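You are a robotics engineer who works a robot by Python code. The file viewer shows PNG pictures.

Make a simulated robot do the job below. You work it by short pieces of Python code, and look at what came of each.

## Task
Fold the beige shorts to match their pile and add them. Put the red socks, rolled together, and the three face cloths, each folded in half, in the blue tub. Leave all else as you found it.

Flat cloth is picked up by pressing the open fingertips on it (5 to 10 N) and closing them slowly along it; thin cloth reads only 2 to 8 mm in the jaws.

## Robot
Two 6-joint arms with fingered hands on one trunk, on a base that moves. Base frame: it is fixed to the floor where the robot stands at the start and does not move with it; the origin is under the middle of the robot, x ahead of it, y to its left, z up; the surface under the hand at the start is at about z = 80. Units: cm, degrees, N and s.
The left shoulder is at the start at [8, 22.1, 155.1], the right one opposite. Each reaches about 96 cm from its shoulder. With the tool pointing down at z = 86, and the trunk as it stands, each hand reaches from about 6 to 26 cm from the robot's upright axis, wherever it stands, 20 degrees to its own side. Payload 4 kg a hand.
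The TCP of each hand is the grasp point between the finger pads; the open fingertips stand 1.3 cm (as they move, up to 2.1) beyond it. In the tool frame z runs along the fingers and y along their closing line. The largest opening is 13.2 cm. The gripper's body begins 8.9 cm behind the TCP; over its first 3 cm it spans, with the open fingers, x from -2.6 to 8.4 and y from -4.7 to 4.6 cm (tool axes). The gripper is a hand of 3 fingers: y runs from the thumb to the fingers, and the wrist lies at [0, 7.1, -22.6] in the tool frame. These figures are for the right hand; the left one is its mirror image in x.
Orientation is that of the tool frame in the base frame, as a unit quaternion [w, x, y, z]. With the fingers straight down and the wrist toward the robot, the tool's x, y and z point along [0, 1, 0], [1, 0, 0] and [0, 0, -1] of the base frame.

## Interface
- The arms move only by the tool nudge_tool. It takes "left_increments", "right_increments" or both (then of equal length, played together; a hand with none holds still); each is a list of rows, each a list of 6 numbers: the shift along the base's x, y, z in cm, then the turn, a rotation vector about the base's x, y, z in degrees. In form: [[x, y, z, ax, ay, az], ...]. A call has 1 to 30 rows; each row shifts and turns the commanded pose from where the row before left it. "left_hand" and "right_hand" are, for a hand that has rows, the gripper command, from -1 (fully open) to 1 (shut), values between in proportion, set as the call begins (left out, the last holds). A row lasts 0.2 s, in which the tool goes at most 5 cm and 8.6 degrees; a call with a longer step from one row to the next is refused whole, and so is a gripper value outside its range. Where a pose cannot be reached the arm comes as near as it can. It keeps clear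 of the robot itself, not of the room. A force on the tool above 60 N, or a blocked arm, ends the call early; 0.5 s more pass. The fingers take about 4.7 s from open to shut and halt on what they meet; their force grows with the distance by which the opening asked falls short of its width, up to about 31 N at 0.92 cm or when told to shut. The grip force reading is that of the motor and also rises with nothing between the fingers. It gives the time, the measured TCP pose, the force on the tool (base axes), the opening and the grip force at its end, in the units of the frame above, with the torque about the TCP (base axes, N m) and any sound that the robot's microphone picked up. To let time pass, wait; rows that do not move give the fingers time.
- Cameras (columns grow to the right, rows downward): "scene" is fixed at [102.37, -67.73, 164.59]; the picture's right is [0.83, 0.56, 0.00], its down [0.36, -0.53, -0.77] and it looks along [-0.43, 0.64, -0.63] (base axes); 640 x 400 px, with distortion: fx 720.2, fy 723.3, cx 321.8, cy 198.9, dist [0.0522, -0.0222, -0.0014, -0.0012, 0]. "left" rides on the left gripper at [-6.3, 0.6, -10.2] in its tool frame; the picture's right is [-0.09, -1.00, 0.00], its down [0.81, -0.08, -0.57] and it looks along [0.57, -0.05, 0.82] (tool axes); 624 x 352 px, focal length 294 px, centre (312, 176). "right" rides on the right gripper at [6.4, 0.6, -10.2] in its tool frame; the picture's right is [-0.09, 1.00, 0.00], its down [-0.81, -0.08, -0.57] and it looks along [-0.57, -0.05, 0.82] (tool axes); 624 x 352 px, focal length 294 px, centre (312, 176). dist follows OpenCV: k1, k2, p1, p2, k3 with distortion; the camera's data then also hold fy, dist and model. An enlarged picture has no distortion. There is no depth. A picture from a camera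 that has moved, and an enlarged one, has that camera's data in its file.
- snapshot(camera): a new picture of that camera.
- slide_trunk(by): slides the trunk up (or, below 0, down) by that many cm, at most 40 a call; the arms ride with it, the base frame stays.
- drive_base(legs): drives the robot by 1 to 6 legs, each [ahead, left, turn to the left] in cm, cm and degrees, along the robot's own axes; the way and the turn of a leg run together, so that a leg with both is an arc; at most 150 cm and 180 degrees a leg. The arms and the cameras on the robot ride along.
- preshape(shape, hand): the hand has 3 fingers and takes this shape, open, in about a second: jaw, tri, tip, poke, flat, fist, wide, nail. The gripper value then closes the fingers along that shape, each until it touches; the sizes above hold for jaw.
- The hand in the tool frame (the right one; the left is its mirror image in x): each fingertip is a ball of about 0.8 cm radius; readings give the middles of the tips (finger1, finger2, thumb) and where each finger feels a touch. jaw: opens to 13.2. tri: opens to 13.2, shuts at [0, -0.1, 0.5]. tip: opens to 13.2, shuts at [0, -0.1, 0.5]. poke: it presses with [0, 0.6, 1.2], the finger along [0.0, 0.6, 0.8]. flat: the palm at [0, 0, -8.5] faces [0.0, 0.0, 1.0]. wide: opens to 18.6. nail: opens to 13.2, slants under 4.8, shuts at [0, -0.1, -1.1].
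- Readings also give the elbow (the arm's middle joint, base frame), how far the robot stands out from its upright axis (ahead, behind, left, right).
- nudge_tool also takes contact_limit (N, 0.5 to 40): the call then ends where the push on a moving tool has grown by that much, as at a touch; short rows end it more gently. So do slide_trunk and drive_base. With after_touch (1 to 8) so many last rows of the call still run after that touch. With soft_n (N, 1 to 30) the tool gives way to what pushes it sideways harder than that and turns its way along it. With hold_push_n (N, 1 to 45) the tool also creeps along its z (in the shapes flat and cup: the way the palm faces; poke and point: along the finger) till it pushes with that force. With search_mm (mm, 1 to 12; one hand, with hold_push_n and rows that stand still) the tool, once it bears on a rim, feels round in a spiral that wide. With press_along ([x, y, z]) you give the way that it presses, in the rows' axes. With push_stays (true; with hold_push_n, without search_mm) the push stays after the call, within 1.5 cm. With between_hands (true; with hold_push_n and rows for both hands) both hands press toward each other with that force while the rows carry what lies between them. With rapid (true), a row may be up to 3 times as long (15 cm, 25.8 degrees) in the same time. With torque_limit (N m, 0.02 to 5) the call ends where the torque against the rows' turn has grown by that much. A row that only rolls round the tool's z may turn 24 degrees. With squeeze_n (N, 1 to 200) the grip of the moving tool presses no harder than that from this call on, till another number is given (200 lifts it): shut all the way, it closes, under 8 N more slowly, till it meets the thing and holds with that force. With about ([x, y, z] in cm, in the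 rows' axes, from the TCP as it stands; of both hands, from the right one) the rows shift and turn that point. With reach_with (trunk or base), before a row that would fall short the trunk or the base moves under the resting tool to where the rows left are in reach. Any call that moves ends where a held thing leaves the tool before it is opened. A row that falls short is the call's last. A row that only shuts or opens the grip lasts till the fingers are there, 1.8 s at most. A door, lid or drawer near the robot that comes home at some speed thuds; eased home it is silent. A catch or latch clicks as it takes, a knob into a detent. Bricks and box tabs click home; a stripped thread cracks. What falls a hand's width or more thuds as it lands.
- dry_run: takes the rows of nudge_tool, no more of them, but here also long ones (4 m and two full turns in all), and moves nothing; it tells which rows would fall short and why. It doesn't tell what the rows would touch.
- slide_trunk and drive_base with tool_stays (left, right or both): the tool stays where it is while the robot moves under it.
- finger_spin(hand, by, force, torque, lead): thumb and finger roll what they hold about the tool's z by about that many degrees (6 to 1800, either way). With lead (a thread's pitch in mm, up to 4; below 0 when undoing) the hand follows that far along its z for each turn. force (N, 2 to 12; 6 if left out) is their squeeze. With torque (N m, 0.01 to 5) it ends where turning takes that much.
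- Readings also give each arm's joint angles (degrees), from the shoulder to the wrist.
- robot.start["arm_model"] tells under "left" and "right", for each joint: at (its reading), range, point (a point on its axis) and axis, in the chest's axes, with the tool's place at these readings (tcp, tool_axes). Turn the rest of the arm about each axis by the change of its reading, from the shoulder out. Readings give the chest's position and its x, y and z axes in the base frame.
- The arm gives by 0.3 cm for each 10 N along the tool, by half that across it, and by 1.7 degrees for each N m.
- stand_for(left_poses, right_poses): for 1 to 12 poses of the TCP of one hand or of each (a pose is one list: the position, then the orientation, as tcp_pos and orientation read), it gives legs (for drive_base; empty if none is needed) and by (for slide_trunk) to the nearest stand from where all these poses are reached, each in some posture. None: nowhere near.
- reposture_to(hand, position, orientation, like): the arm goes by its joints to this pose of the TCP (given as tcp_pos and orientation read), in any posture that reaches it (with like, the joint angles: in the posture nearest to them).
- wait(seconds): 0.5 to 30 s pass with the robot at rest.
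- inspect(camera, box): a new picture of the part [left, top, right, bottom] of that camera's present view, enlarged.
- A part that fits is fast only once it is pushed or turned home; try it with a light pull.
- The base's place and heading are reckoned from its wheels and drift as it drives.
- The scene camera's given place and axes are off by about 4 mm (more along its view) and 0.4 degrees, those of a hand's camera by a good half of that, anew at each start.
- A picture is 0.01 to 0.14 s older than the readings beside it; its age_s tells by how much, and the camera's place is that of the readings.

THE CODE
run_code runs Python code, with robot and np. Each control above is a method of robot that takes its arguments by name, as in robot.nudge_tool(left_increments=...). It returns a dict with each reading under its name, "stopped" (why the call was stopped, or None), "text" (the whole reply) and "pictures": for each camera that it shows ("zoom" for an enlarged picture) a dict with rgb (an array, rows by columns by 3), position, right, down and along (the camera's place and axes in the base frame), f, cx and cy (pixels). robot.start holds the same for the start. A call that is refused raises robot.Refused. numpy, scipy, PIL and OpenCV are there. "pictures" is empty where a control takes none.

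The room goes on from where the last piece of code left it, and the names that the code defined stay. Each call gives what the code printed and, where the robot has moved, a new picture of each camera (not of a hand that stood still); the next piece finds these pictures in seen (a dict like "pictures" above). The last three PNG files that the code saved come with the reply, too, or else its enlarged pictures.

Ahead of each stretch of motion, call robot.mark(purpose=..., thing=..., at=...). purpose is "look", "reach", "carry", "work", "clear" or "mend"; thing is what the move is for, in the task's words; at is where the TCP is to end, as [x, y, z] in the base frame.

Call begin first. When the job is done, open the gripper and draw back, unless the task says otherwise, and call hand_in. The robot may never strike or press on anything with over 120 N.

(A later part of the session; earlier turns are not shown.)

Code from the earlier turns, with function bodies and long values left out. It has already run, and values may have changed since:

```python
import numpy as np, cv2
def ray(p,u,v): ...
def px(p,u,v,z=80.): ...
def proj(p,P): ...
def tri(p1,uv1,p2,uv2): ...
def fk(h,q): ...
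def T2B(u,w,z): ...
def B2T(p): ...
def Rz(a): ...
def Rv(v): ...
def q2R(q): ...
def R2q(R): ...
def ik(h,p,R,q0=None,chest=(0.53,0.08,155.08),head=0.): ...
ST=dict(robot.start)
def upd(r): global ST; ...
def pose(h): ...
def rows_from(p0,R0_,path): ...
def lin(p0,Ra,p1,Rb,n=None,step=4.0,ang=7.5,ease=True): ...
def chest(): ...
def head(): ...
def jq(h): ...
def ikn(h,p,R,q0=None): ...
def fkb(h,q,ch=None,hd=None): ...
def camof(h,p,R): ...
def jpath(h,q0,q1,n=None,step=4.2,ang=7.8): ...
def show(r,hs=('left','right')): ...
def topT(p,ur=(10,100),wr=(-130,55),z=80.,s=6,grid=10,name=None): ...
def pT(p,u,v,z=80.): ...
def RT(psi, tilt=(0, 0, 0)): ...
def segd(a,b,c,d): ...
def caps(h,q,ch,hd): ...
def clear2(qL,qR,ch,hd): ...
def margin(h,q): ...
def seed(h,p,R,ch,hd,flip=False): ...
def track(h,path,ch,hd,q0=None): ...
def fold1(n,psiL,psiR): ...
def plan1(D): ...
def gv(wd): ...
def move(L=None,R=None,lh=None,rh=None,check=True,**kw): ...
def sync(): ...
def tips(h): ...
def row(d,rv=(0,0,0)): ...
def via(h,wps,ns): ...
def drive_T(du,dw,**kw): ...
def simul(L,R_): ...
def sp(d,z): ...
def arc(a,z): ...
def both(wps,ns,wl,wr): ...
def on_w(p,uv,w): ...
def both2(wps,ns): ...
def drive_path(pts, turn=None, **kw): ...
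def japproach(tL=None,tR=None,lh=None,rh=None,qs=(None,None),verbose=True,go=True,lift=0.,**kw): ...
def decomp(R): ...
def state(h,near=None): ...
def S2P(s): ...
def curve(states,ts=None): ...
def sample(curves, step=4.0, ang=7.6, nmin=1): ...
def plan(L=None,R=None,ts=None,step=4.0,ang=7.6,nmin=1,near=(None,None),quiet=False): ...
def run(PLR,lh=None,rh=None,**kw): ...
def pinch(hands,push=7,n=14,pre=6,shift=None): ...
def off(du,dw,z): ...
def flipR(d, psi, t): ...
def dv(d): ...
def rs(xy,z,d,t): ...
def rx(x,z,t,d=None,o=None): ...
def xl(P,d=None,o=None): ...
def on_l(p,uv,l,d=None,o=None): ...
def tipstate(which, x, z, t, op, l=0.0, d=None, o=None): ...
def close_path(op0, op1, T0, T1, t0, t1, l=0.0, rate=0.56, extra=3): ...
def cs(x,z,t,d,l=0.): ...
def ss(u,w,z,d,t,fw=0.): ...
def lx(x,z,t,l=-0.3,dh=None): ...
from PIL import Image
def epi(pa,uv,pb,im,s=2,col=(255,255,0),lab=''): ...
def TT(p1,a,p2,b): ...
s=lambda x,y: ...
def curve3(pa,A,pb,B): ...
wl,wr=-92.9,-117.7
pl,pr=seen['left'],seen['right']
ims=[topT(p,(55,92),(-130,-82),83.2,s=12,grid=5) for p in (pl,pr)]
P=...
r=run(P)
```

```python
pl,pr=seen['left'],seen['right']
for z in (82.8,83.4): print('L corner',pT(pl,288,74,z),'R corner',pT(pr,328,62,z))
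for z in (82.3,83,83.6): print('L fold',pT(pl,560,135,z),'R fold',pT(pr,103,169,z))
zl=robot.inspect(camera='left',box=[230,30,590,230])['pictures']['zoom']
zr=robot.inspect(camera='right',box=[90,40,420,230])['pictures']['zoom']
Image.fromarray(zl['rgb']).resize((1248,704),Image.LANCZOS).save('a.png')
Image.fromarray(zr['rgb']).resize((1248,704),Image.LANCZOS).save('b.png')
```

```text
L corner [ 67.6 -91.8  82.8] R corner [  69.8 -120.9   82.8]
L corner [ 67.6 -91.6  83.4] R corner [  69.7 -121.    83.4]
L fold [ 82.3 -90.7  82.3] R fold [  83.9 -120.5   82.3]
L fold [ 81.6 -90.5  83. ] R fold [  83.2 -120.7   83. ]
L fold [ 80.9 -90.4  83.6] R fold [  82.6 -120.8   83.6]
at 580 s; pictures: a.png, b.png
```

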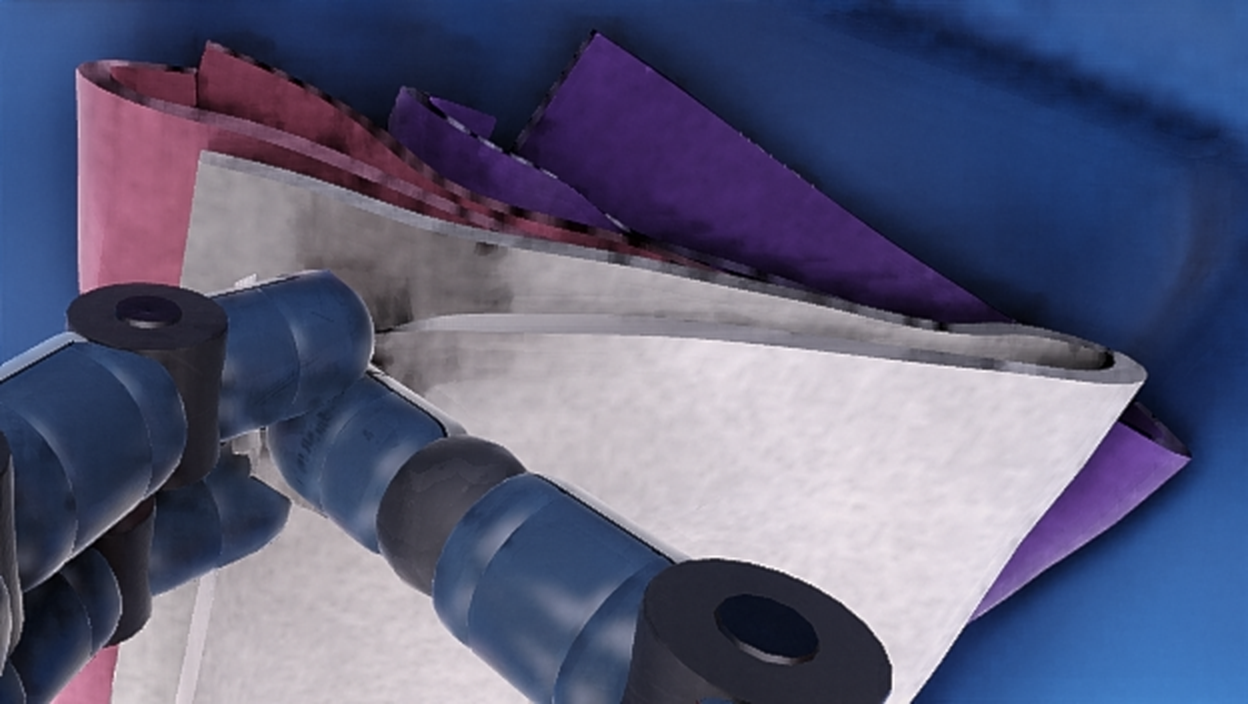

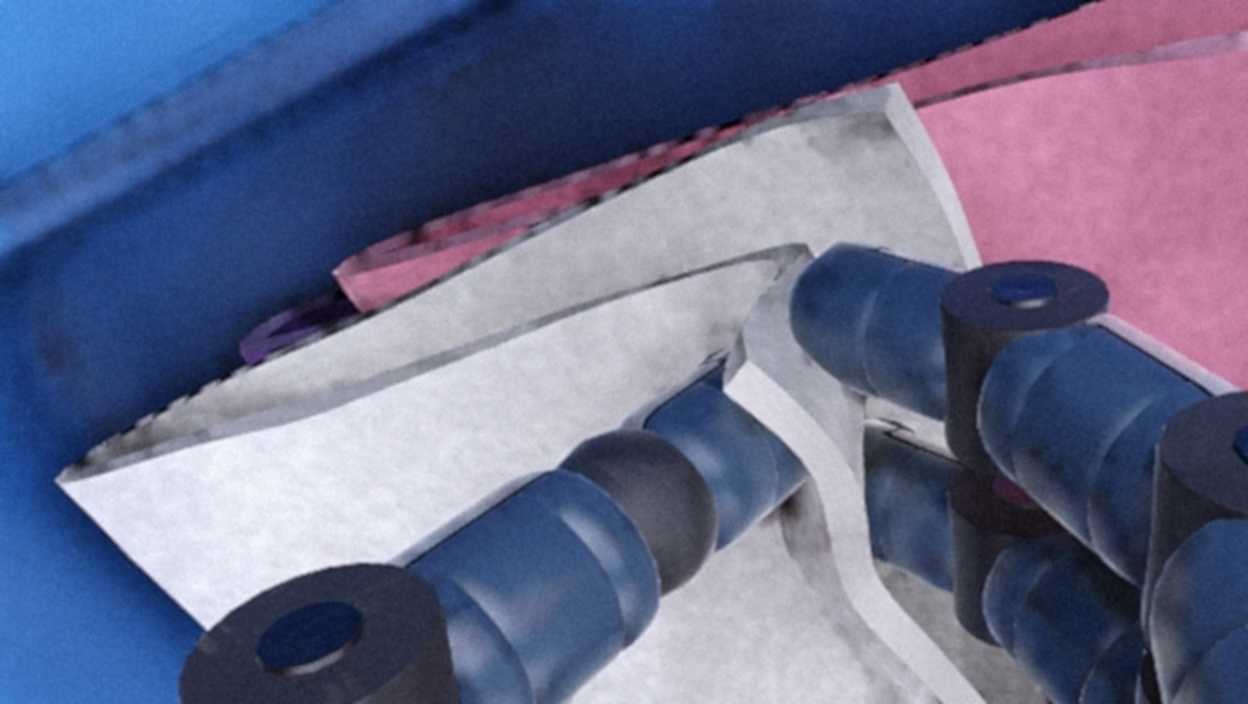

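```python
robot.mark(purpose='clear',thing='white face cloth',at=T2B(64,-117,99).tolist())
P=plan(L=[(69.2,-93.8,86.3,-168)],R=[(71.4,-118.5,86.3,162)],nmin=6,quiet=True)
r=run(P,lh=gv(4),rh=gv(4),squeeze_n=200)
P=plan(L=[(69.2,-93.7,90,-168),(67,-92,99,-168)],R=[(71.2,-118.3,90,161),(66,-118,99,157)],step=2.2,quiet=True)
r=run(P);show(r)
```

```text
t 583.3 stopped: None
  left T [ 66.97 -91.93  98.97] B [92.1, -66.74, 98.97] F [-0.3, 0.8, 0.1] w 3.98 g 0.0 q [-24.6, 21.4, 0.0, 95.4, -22.7, -82.9, -148.0]
  right T [  66.02 -118.05   98.98] B [99.27, -91.87, 98.98] F [0.3, -0.2, 0.0] w 4.08 g 0.0 q [-2.4, 14.3, 0.0, 105.9, -16.5, -83.1, -157.9]
  base [35.61, -88.66, 18.2] chest [36.14, -88.47, 143.12]
at 583 s; pictures: scene, right, left
```

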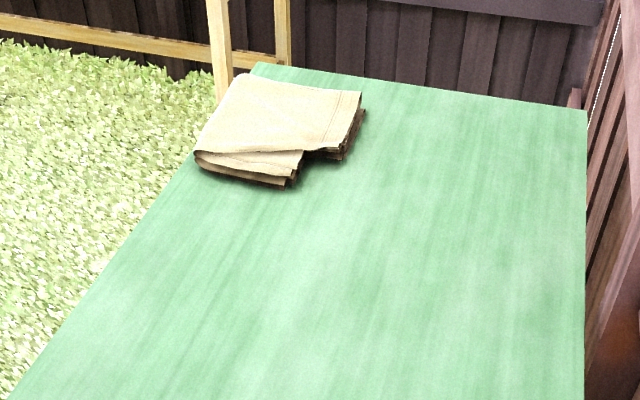

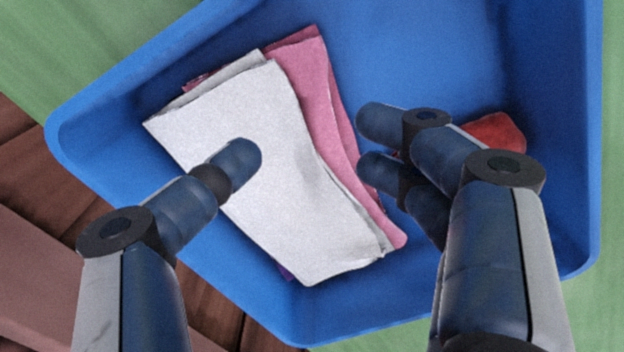

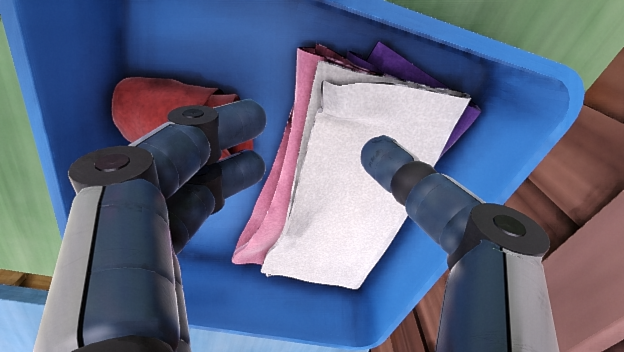

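```python
zl=robot.inspect(camera='left',box=[220,30,500,300])['pictures']['zoom']
zr=robot.inspect(camera='right',box=[130,15,420,295])['pictures']['zoom']
ims=[topT(p,(58,90),(-128,-84),83.5,s=14,grid=5) for p in (zl,zr)]
zl2=robot.inspect(camera='left',box=[280,35,490,155])['pictures']['zoom']
zr2=robot.inspect(camera='right',box=[135,15,345,135])['pictures']['zoom']
top=np.hstack(ims); bot=np.hstack([zl2['rgb'],zr2['rgb']])[:,:top.shape[1]]
Image.fromarray(np.vstack([top,bot])).save('a.png')
z=robot.inspect(camera='scene',box=[170,55,390,200])['pictures']['zoom']
Image.fromarray(z['rgb']).resize((1280,794),Image.LANCZOS).save('b.png')
```

```text
at 583 s; pictures: a.png, b.png
```

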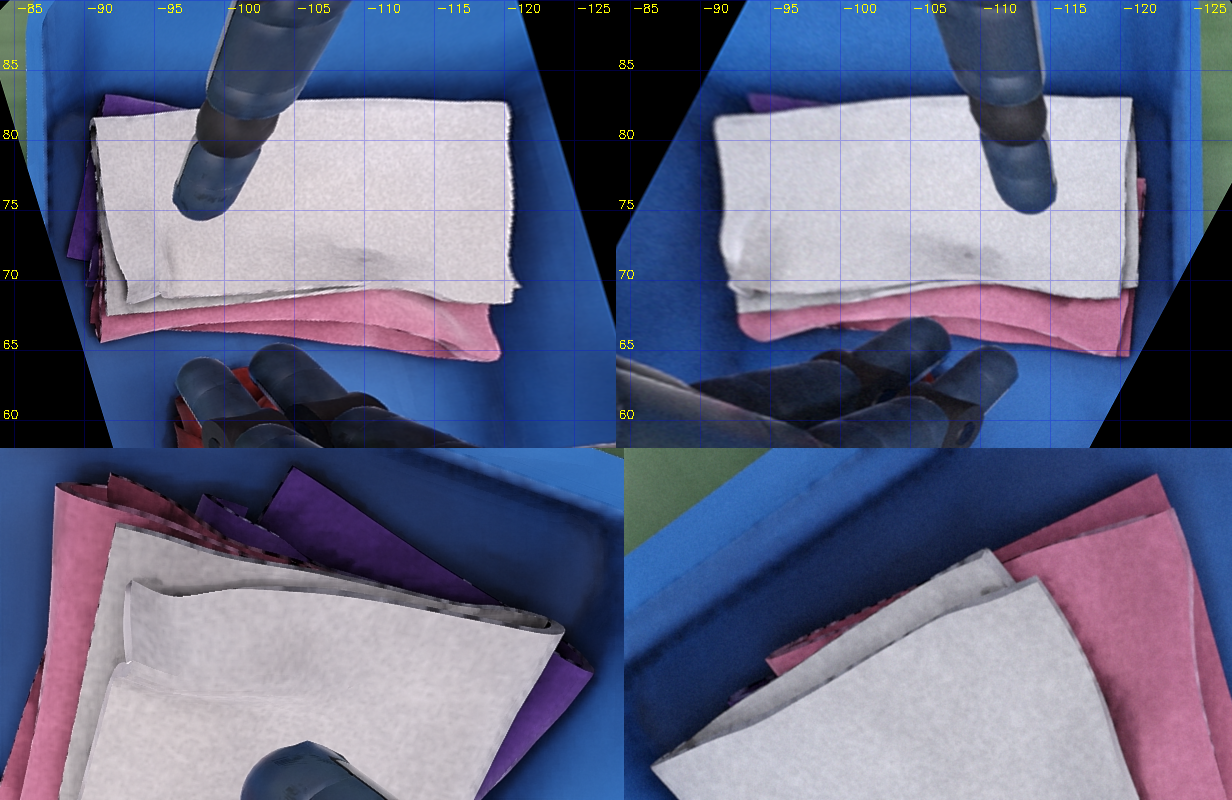

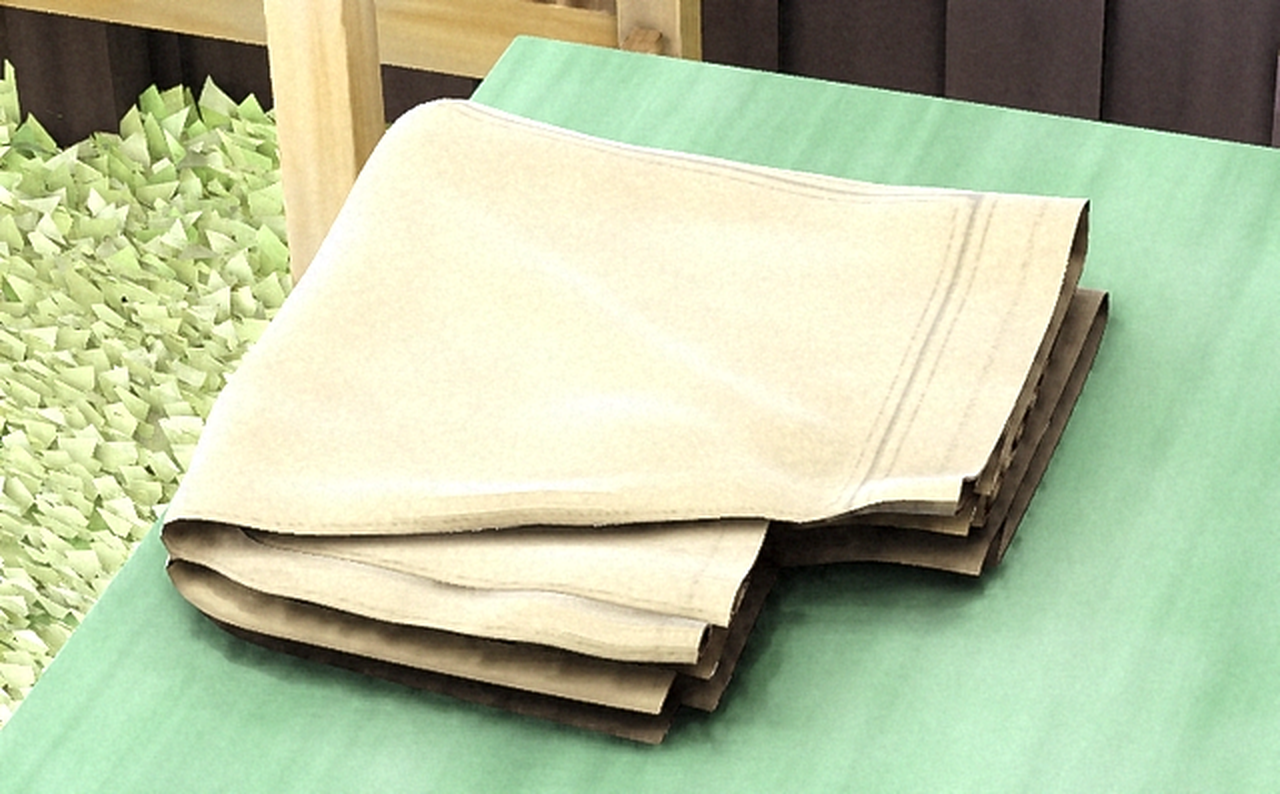

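```python
P=plan(L=[(58,-88,103,-168),(50,-84,105,-168)],R=[(58,-118,103,157),(50,-119,105,155)],step=1.6)
robot.mark(purpose='clear',thing='blue tub',at=T2B(50,-119,105).tolist())
r=run(P,lh=-1,rh=-1);show(r)
r=upd(robot.wait(seconds=1))
zl=robot.inspect(camera='left',box=[290,60,624,330])['pictures']['zoom']
zr=robot.inspect(camera='right',box=[20,60,380,330])['pictures']['zoom']
Image.fromarray(zl['rgb']).resize((1248,704),Image.LANCZOS).save('a.png')
Image.fromarray(zr['rgb']).resize((1248,704),Image.LANCZOS).save('b.png')
print(ST['left_gripper_width'],ST['right_gripper_width'])
```

```text
left rows 13 err 0.0 at 11 margin 13 end [-23.0, 1.0, 0.0, 134.0, -22.0, -100.0, -156.0] elbow zmin 106 wrist zmin 122 maxdq 3.0
right rows 13 err 0.0 at 12 margin 9 end [-2.0, -2.0, 0.0, 138.0, -18.0, -99.0, -161.0] elbow zmin 106 wrist zmin 122 maxdq 3.0
clr [10, 11, 11, 12, 13, 13, 14, 14, 15, 16, 17, 18, 19] 19
t 586.6 stopped: None
  left T [ 49.99 -83.98 105.03] B [73.49, -64.42, 105.03] F [1.4, 1.8, 0.2] w 13.15 g 0.0 q [-24.0, 1.2, 0.0, 134.8, -22.7, -101.0, -156.1]
  right T [  49.96 -118.97  104.98] B [84.28, -97.71, 104.98] F [-0.2, -0.2, 0.3] w 13.15 g 0.0 q [-2.1, -2.3, 0.0, 138.6, -17.3, -99.2, -161.1]
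  base [35.61, -88.66, 18.2] chest [35.96, -88.48, 143.12]
13.15 13.15
at 588 s; pictures: scene, right, left, a.png, b.png
```

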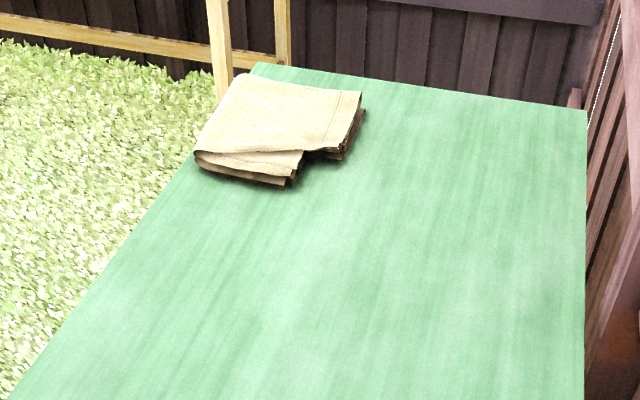

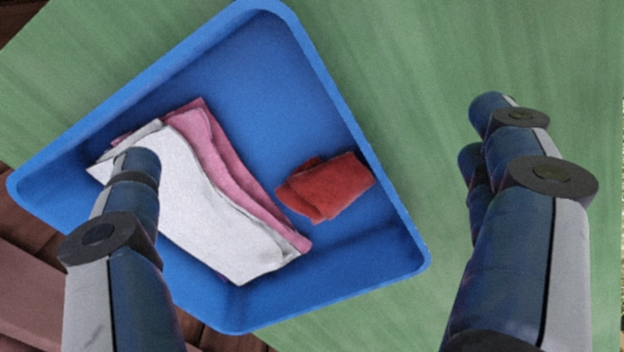

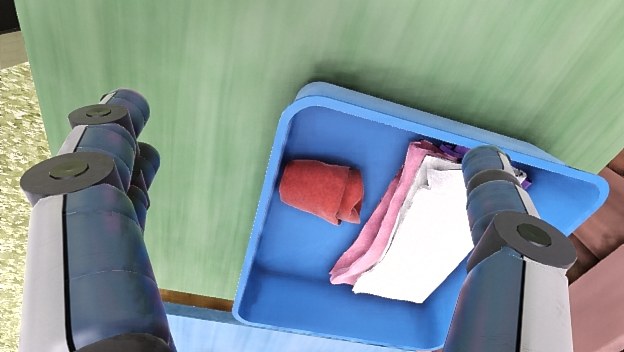

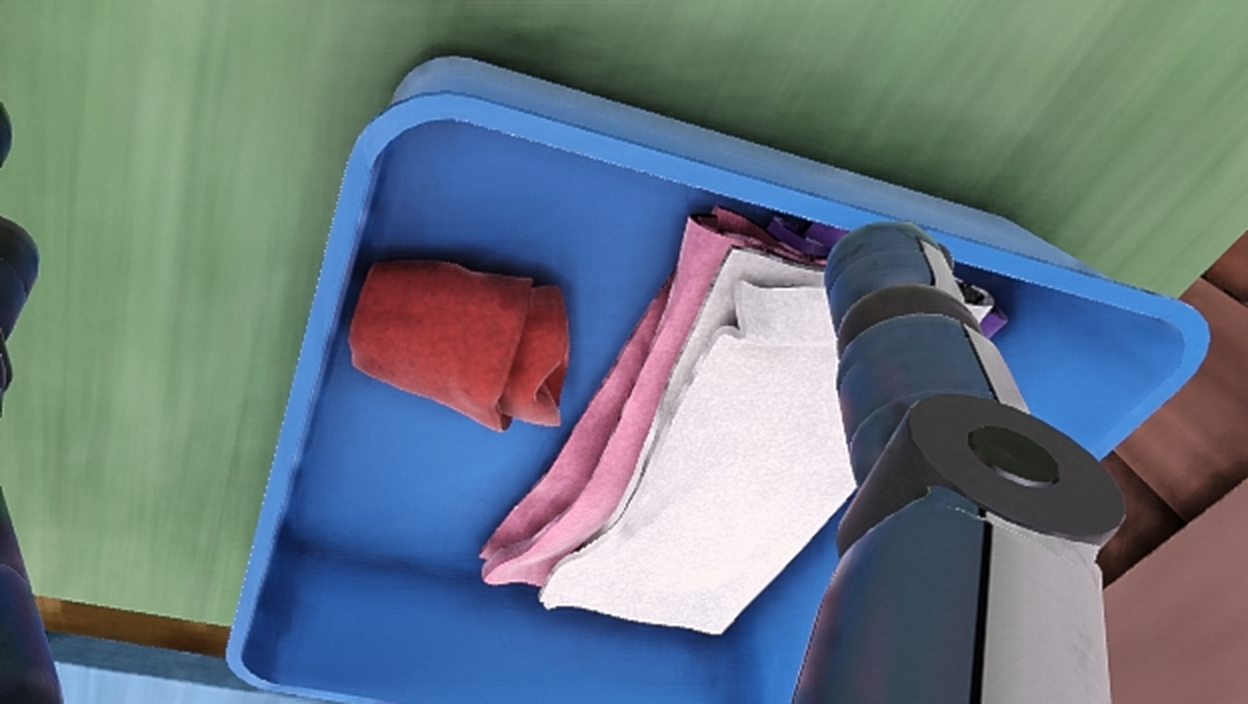

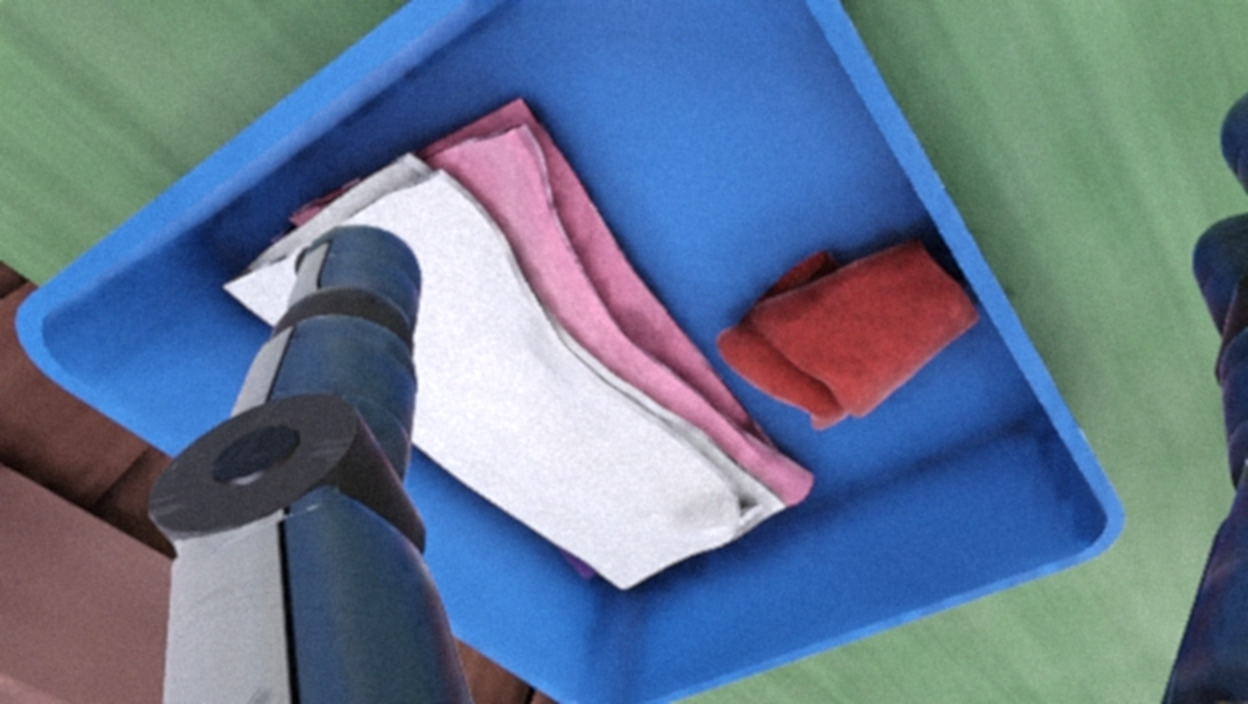

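Request:
hand_in()

```text
Handed in.
```

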